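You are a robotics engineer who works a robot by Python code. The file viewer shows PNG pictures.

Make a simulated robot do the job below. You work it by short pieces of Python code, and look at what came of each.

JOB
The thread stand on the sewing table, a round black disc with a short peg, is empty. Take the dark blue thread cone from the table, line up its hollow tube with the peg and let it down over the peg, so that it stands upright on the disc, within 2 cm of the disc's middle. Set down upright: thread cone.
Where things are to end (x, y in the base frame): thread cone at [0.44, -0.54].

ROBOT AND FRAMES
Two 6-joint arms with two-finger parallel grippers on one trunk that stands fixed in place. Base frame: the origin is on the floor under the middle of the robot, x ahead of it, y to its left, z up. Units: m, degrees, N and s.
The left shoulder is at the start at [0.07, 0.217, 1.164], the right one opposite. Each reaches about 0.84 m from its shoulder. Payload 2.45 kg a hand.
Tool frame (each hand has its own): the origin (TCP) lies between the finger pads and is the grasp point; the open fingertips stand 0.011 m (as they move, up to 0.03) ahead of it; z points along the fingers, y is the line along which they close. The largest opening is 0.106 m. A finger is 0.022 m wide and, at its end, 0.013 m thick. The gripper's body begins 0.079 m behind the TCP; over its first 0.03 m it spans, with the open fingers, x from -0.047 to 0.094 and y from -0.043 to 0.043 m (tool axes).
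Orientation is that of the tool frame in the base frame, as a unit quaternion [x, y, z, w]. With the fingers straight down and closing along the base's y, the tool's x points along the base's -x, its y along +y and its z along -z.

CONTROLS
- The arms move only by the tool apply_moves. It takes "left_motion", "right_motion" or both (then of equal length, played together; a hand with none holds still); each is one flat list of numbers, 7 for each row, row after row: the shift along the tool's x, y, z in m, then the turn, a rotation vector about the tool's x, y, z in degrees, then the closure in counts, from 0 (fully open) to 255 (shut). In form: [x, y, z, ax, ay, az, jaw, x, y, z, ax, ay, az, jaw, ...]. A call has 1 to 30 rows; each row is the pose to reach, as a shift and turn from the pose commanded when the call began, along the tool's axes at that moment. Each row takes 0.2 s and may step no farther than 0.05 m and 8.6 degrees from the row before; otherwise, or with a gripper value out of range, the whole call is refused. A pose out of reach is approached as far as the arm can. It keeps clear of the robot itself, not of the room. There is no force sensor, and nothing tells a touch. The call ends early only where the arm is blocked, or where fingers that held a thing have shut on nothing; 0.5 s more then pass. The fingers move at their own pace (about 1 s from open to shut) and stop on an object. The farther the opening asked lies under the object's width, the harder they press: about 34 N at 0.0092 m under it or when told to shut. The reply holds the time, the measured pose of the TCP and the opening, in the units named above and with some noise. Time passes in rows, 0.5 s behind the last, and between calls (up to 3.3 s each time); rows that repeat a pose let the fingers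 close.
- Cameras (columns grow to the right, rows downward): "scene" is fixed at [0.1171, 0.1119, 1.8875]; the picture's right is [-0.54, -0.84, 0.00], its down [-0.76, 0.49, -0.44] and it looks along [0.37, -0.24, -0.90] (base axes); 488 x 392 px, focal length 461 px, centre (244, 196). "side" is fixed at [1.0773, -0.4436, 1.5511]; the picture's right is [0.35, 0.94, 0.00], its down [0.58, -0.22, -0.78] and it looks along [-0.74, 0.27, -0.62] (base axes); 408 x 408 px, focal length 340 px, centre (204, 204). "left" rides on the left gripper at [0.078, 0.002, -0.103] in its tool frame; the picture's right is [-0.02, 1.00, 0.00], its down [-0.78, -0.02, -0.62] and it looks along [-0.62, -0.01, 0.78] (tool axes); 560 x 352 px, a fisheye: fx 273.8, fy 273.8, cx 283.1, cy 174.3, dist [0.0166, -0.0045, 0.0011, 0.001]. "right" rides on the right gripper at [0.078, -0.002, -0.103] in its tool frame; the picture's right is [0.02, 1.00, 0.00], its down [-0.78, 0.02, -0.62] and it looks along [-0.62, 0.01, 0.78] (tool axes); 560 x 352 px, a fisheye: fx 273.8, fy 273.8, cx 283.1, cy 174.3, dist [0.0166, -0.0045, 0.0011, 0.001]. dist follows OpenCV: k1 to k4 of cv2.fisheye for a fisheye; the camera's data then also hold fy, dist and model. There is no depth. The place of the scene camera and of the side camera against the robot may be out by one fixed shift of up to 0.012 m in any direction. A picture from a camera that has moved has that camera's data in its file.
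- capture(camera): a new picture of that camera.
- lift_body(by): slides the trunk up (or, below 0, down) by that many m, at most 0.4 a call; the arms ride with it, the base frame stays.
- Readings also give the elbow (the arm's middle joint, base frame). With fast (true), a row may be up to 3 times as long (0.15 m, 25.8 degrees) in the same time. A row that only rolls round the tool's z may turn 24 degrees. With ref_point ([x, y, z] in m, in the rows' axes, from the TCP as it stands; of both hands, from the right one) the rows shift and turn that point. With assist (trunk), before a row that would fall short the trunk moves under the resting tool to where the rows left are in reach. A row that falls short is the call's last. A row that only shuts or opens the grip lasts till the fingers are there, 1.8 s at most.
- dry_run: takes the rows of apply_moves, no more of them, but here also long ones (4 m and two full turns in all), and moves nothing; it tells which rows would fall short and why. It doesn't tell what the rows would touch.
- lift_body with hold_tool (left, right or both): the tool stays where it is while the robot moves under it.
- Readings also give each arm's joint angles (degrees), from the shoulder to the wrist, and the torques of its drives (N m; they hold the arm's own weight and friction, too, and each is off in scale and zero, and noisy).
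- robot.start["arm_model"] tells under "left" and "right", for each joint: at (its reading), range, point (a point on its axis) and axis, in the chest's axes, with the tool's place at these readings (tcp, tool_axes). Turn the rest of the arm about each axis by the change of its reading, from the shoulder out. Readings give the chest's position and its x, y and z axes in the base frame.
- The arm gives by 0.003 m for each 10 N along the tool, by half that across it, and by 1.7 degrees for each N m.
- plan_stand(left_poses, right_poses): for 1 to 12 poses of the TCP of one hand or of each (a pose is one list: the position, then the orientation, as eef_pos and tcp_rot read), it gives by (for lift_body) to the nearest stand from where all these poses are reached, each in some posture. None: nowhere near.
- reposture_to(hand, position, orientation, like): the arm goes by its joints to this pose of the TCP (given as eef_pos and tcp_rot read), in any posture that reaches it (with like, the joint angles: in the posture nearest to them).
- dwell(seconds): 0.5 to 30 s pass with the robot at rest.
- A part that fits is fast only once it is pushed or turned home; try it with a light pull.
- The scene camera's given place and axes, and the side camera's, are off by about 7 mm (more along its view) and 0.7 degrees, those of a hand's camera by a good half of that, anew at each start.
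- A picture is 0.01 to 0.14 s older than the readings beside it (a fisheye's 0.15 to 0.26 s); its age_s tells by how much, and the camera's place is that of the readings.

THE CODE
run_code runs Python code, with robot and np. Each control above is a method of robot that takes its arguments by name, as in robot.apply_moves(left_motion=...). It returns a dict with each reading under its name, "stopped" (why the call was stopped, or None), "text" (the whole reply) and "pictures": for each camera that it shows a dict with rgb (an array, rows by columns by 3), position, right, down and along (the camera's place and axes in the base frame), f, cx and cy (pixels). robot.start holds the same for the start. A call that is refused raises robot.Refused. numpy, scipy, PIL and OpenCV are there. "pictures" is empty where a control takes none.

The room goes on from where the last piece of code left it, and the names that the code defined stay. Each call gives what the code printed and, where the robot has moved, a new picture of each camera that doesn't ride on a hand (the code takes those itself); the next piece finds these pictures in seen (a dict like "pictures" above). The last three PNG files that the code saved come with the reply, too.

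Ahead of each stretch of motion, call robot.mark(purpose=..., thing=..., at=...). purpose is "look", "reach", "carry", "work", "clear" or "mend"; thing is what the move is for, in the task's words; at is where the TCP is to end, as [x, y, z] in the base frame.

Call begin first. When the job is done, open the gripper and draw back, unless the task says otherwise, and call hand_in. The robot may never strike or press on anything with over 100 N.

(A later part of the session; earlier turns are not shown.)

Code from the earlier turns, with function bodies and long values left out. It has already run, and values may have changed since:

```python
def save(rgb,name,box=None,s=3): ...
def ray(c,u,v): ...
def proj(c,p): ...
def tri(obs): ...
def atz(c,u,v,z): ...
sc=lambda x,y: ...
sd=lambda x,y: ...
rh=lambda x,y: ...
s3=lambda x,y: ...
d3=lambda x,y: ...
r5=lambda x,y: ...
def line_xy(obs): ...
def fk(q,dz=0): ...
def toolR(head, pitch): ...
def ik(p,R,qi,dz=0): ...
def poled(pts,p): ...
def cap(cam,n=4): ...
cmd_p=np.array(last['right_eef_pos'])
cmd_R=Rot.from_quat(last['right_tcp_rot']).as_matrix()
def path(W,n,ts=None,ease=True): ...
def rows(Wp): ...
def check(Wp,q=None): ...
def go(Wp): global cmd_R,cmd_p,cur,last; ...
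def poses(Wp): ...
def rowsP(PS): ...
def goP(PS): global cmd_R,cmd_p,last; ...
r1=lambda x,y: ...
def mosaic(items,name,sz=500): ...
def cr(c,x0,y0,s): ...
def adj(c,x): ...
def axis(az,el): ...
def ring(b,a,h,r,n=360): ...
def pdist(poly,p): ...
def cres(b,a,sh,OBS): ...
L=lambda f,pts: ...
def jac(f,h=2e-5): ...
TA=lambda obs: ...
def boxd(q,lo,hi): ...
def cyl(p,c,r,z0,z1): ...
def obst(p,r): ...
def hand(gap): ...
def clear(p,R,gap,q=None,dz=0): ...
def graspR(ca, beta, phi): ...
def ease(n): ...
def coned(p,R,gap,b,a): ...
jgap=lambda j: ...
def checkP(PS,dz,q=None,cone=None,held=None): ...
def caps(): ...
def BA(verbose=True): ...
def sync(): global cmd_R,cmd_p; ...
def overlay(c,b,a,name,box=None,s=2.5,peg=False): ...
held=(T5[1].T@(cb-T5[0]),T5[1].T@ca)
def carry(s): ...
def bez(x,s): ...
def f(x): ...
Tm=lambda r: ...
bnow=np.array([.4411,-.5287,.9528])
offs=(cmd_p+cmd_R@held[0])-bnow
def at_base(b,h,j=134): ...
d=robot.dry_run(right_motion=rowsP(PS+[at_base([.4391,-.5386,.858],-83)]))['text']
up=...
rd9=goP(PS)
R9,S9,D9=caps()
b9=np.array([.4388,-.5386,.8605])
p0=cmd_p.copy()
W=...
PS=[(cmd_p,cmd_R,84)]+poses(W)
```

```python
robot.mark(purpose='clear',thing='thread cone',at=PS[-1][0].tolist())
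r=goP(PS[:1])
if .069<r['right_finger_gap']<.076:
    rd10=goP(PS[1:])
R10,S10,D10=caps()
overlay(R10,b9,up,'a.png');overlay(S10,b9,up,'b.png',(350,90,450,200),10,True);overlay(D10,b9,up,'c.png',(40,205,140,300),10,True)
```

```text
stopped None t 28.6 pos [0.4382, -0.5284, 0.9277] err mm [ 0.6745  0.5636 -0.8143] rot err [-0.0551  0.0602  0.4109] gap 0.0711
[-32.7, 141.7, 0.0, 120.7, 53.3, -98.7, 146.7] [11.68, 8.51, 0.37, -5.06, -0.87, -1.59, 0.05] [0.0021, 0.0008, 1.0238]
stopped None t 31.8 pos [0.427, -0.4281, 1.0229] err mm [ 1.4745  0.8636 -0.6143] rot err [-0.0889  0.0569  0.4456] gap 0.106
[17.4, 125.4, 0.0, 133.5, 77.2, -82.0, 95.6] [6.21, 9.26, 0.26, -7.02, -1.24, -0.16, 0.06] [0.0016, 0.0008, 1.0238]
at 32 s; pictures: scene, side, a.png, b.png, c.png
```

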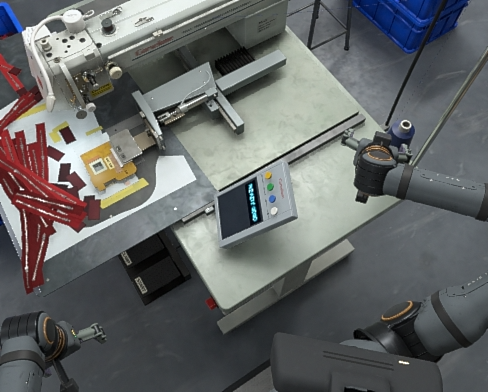

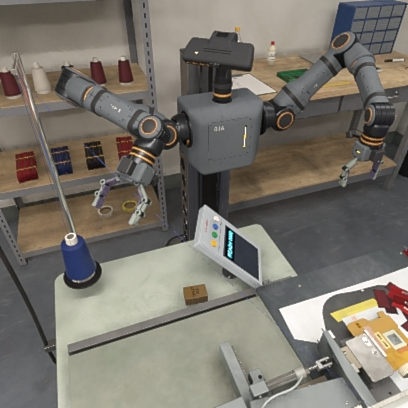

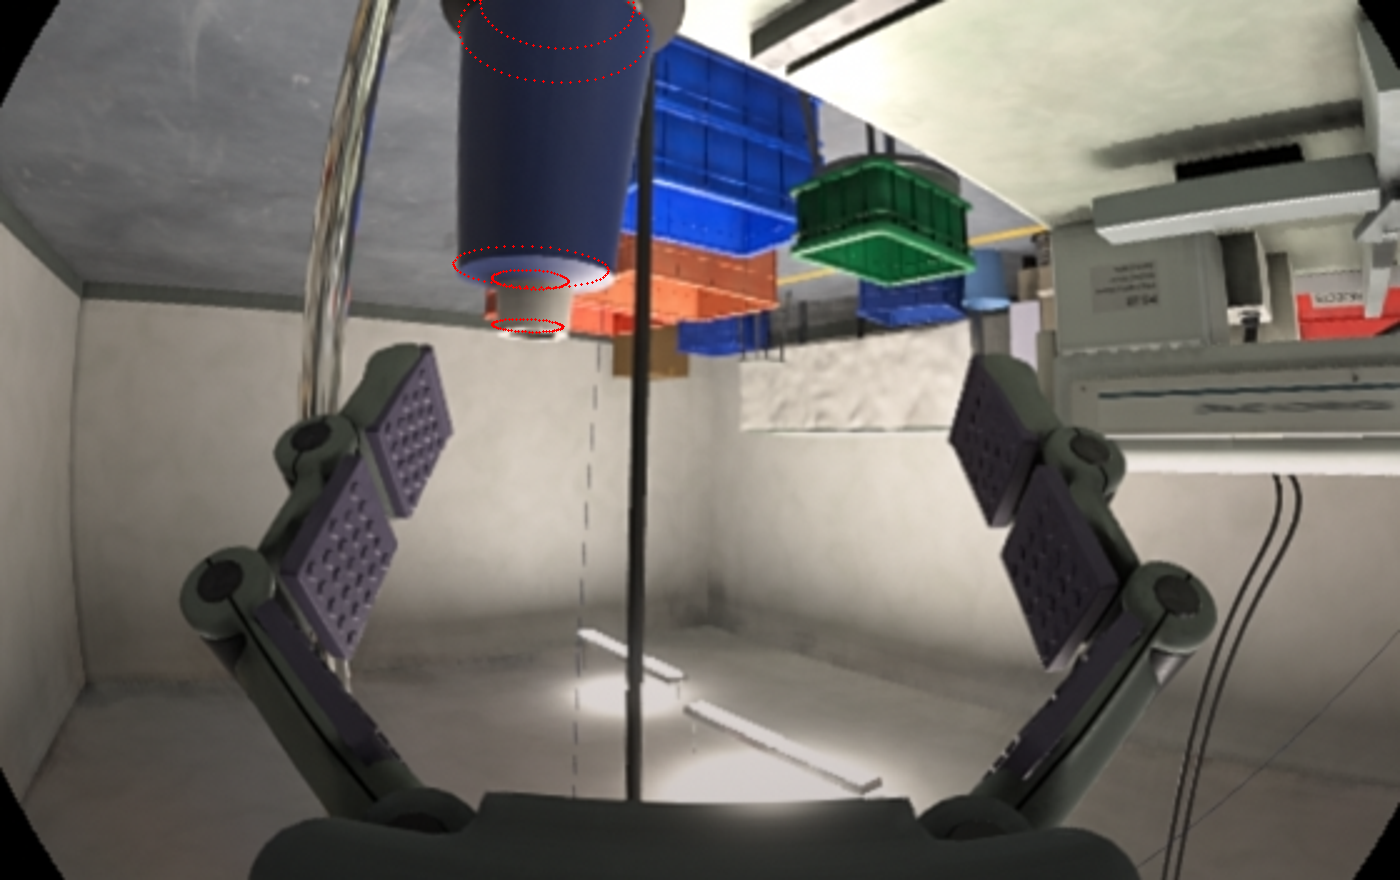

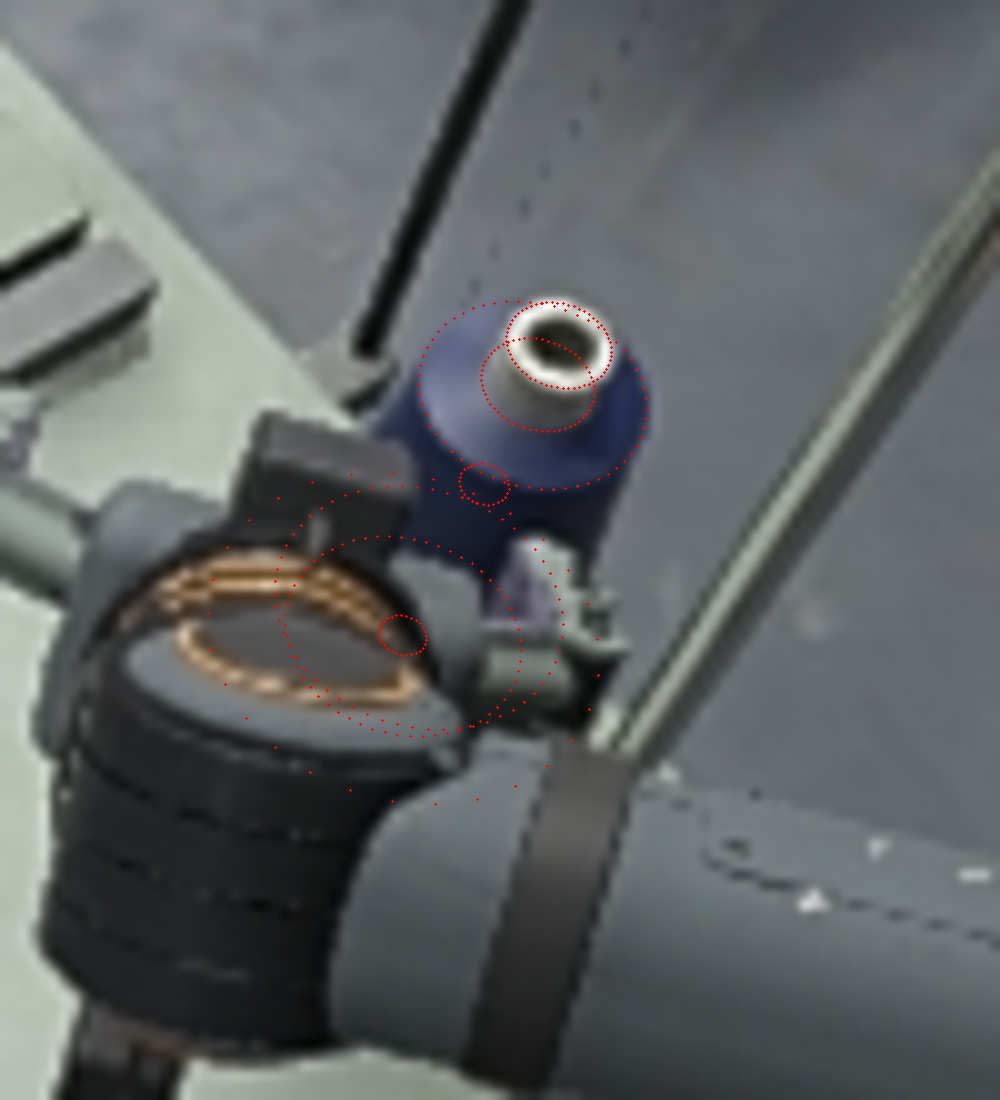

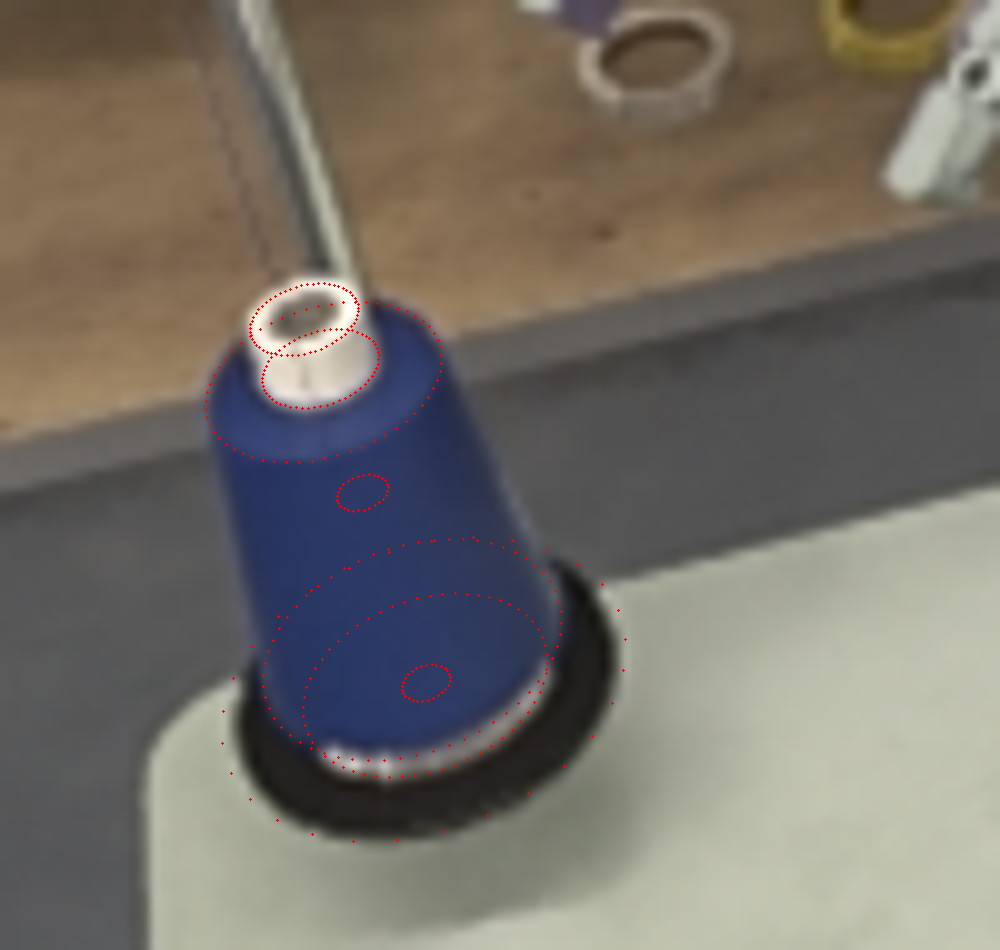

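Request:
hand_in()

```text
Handed in.
```

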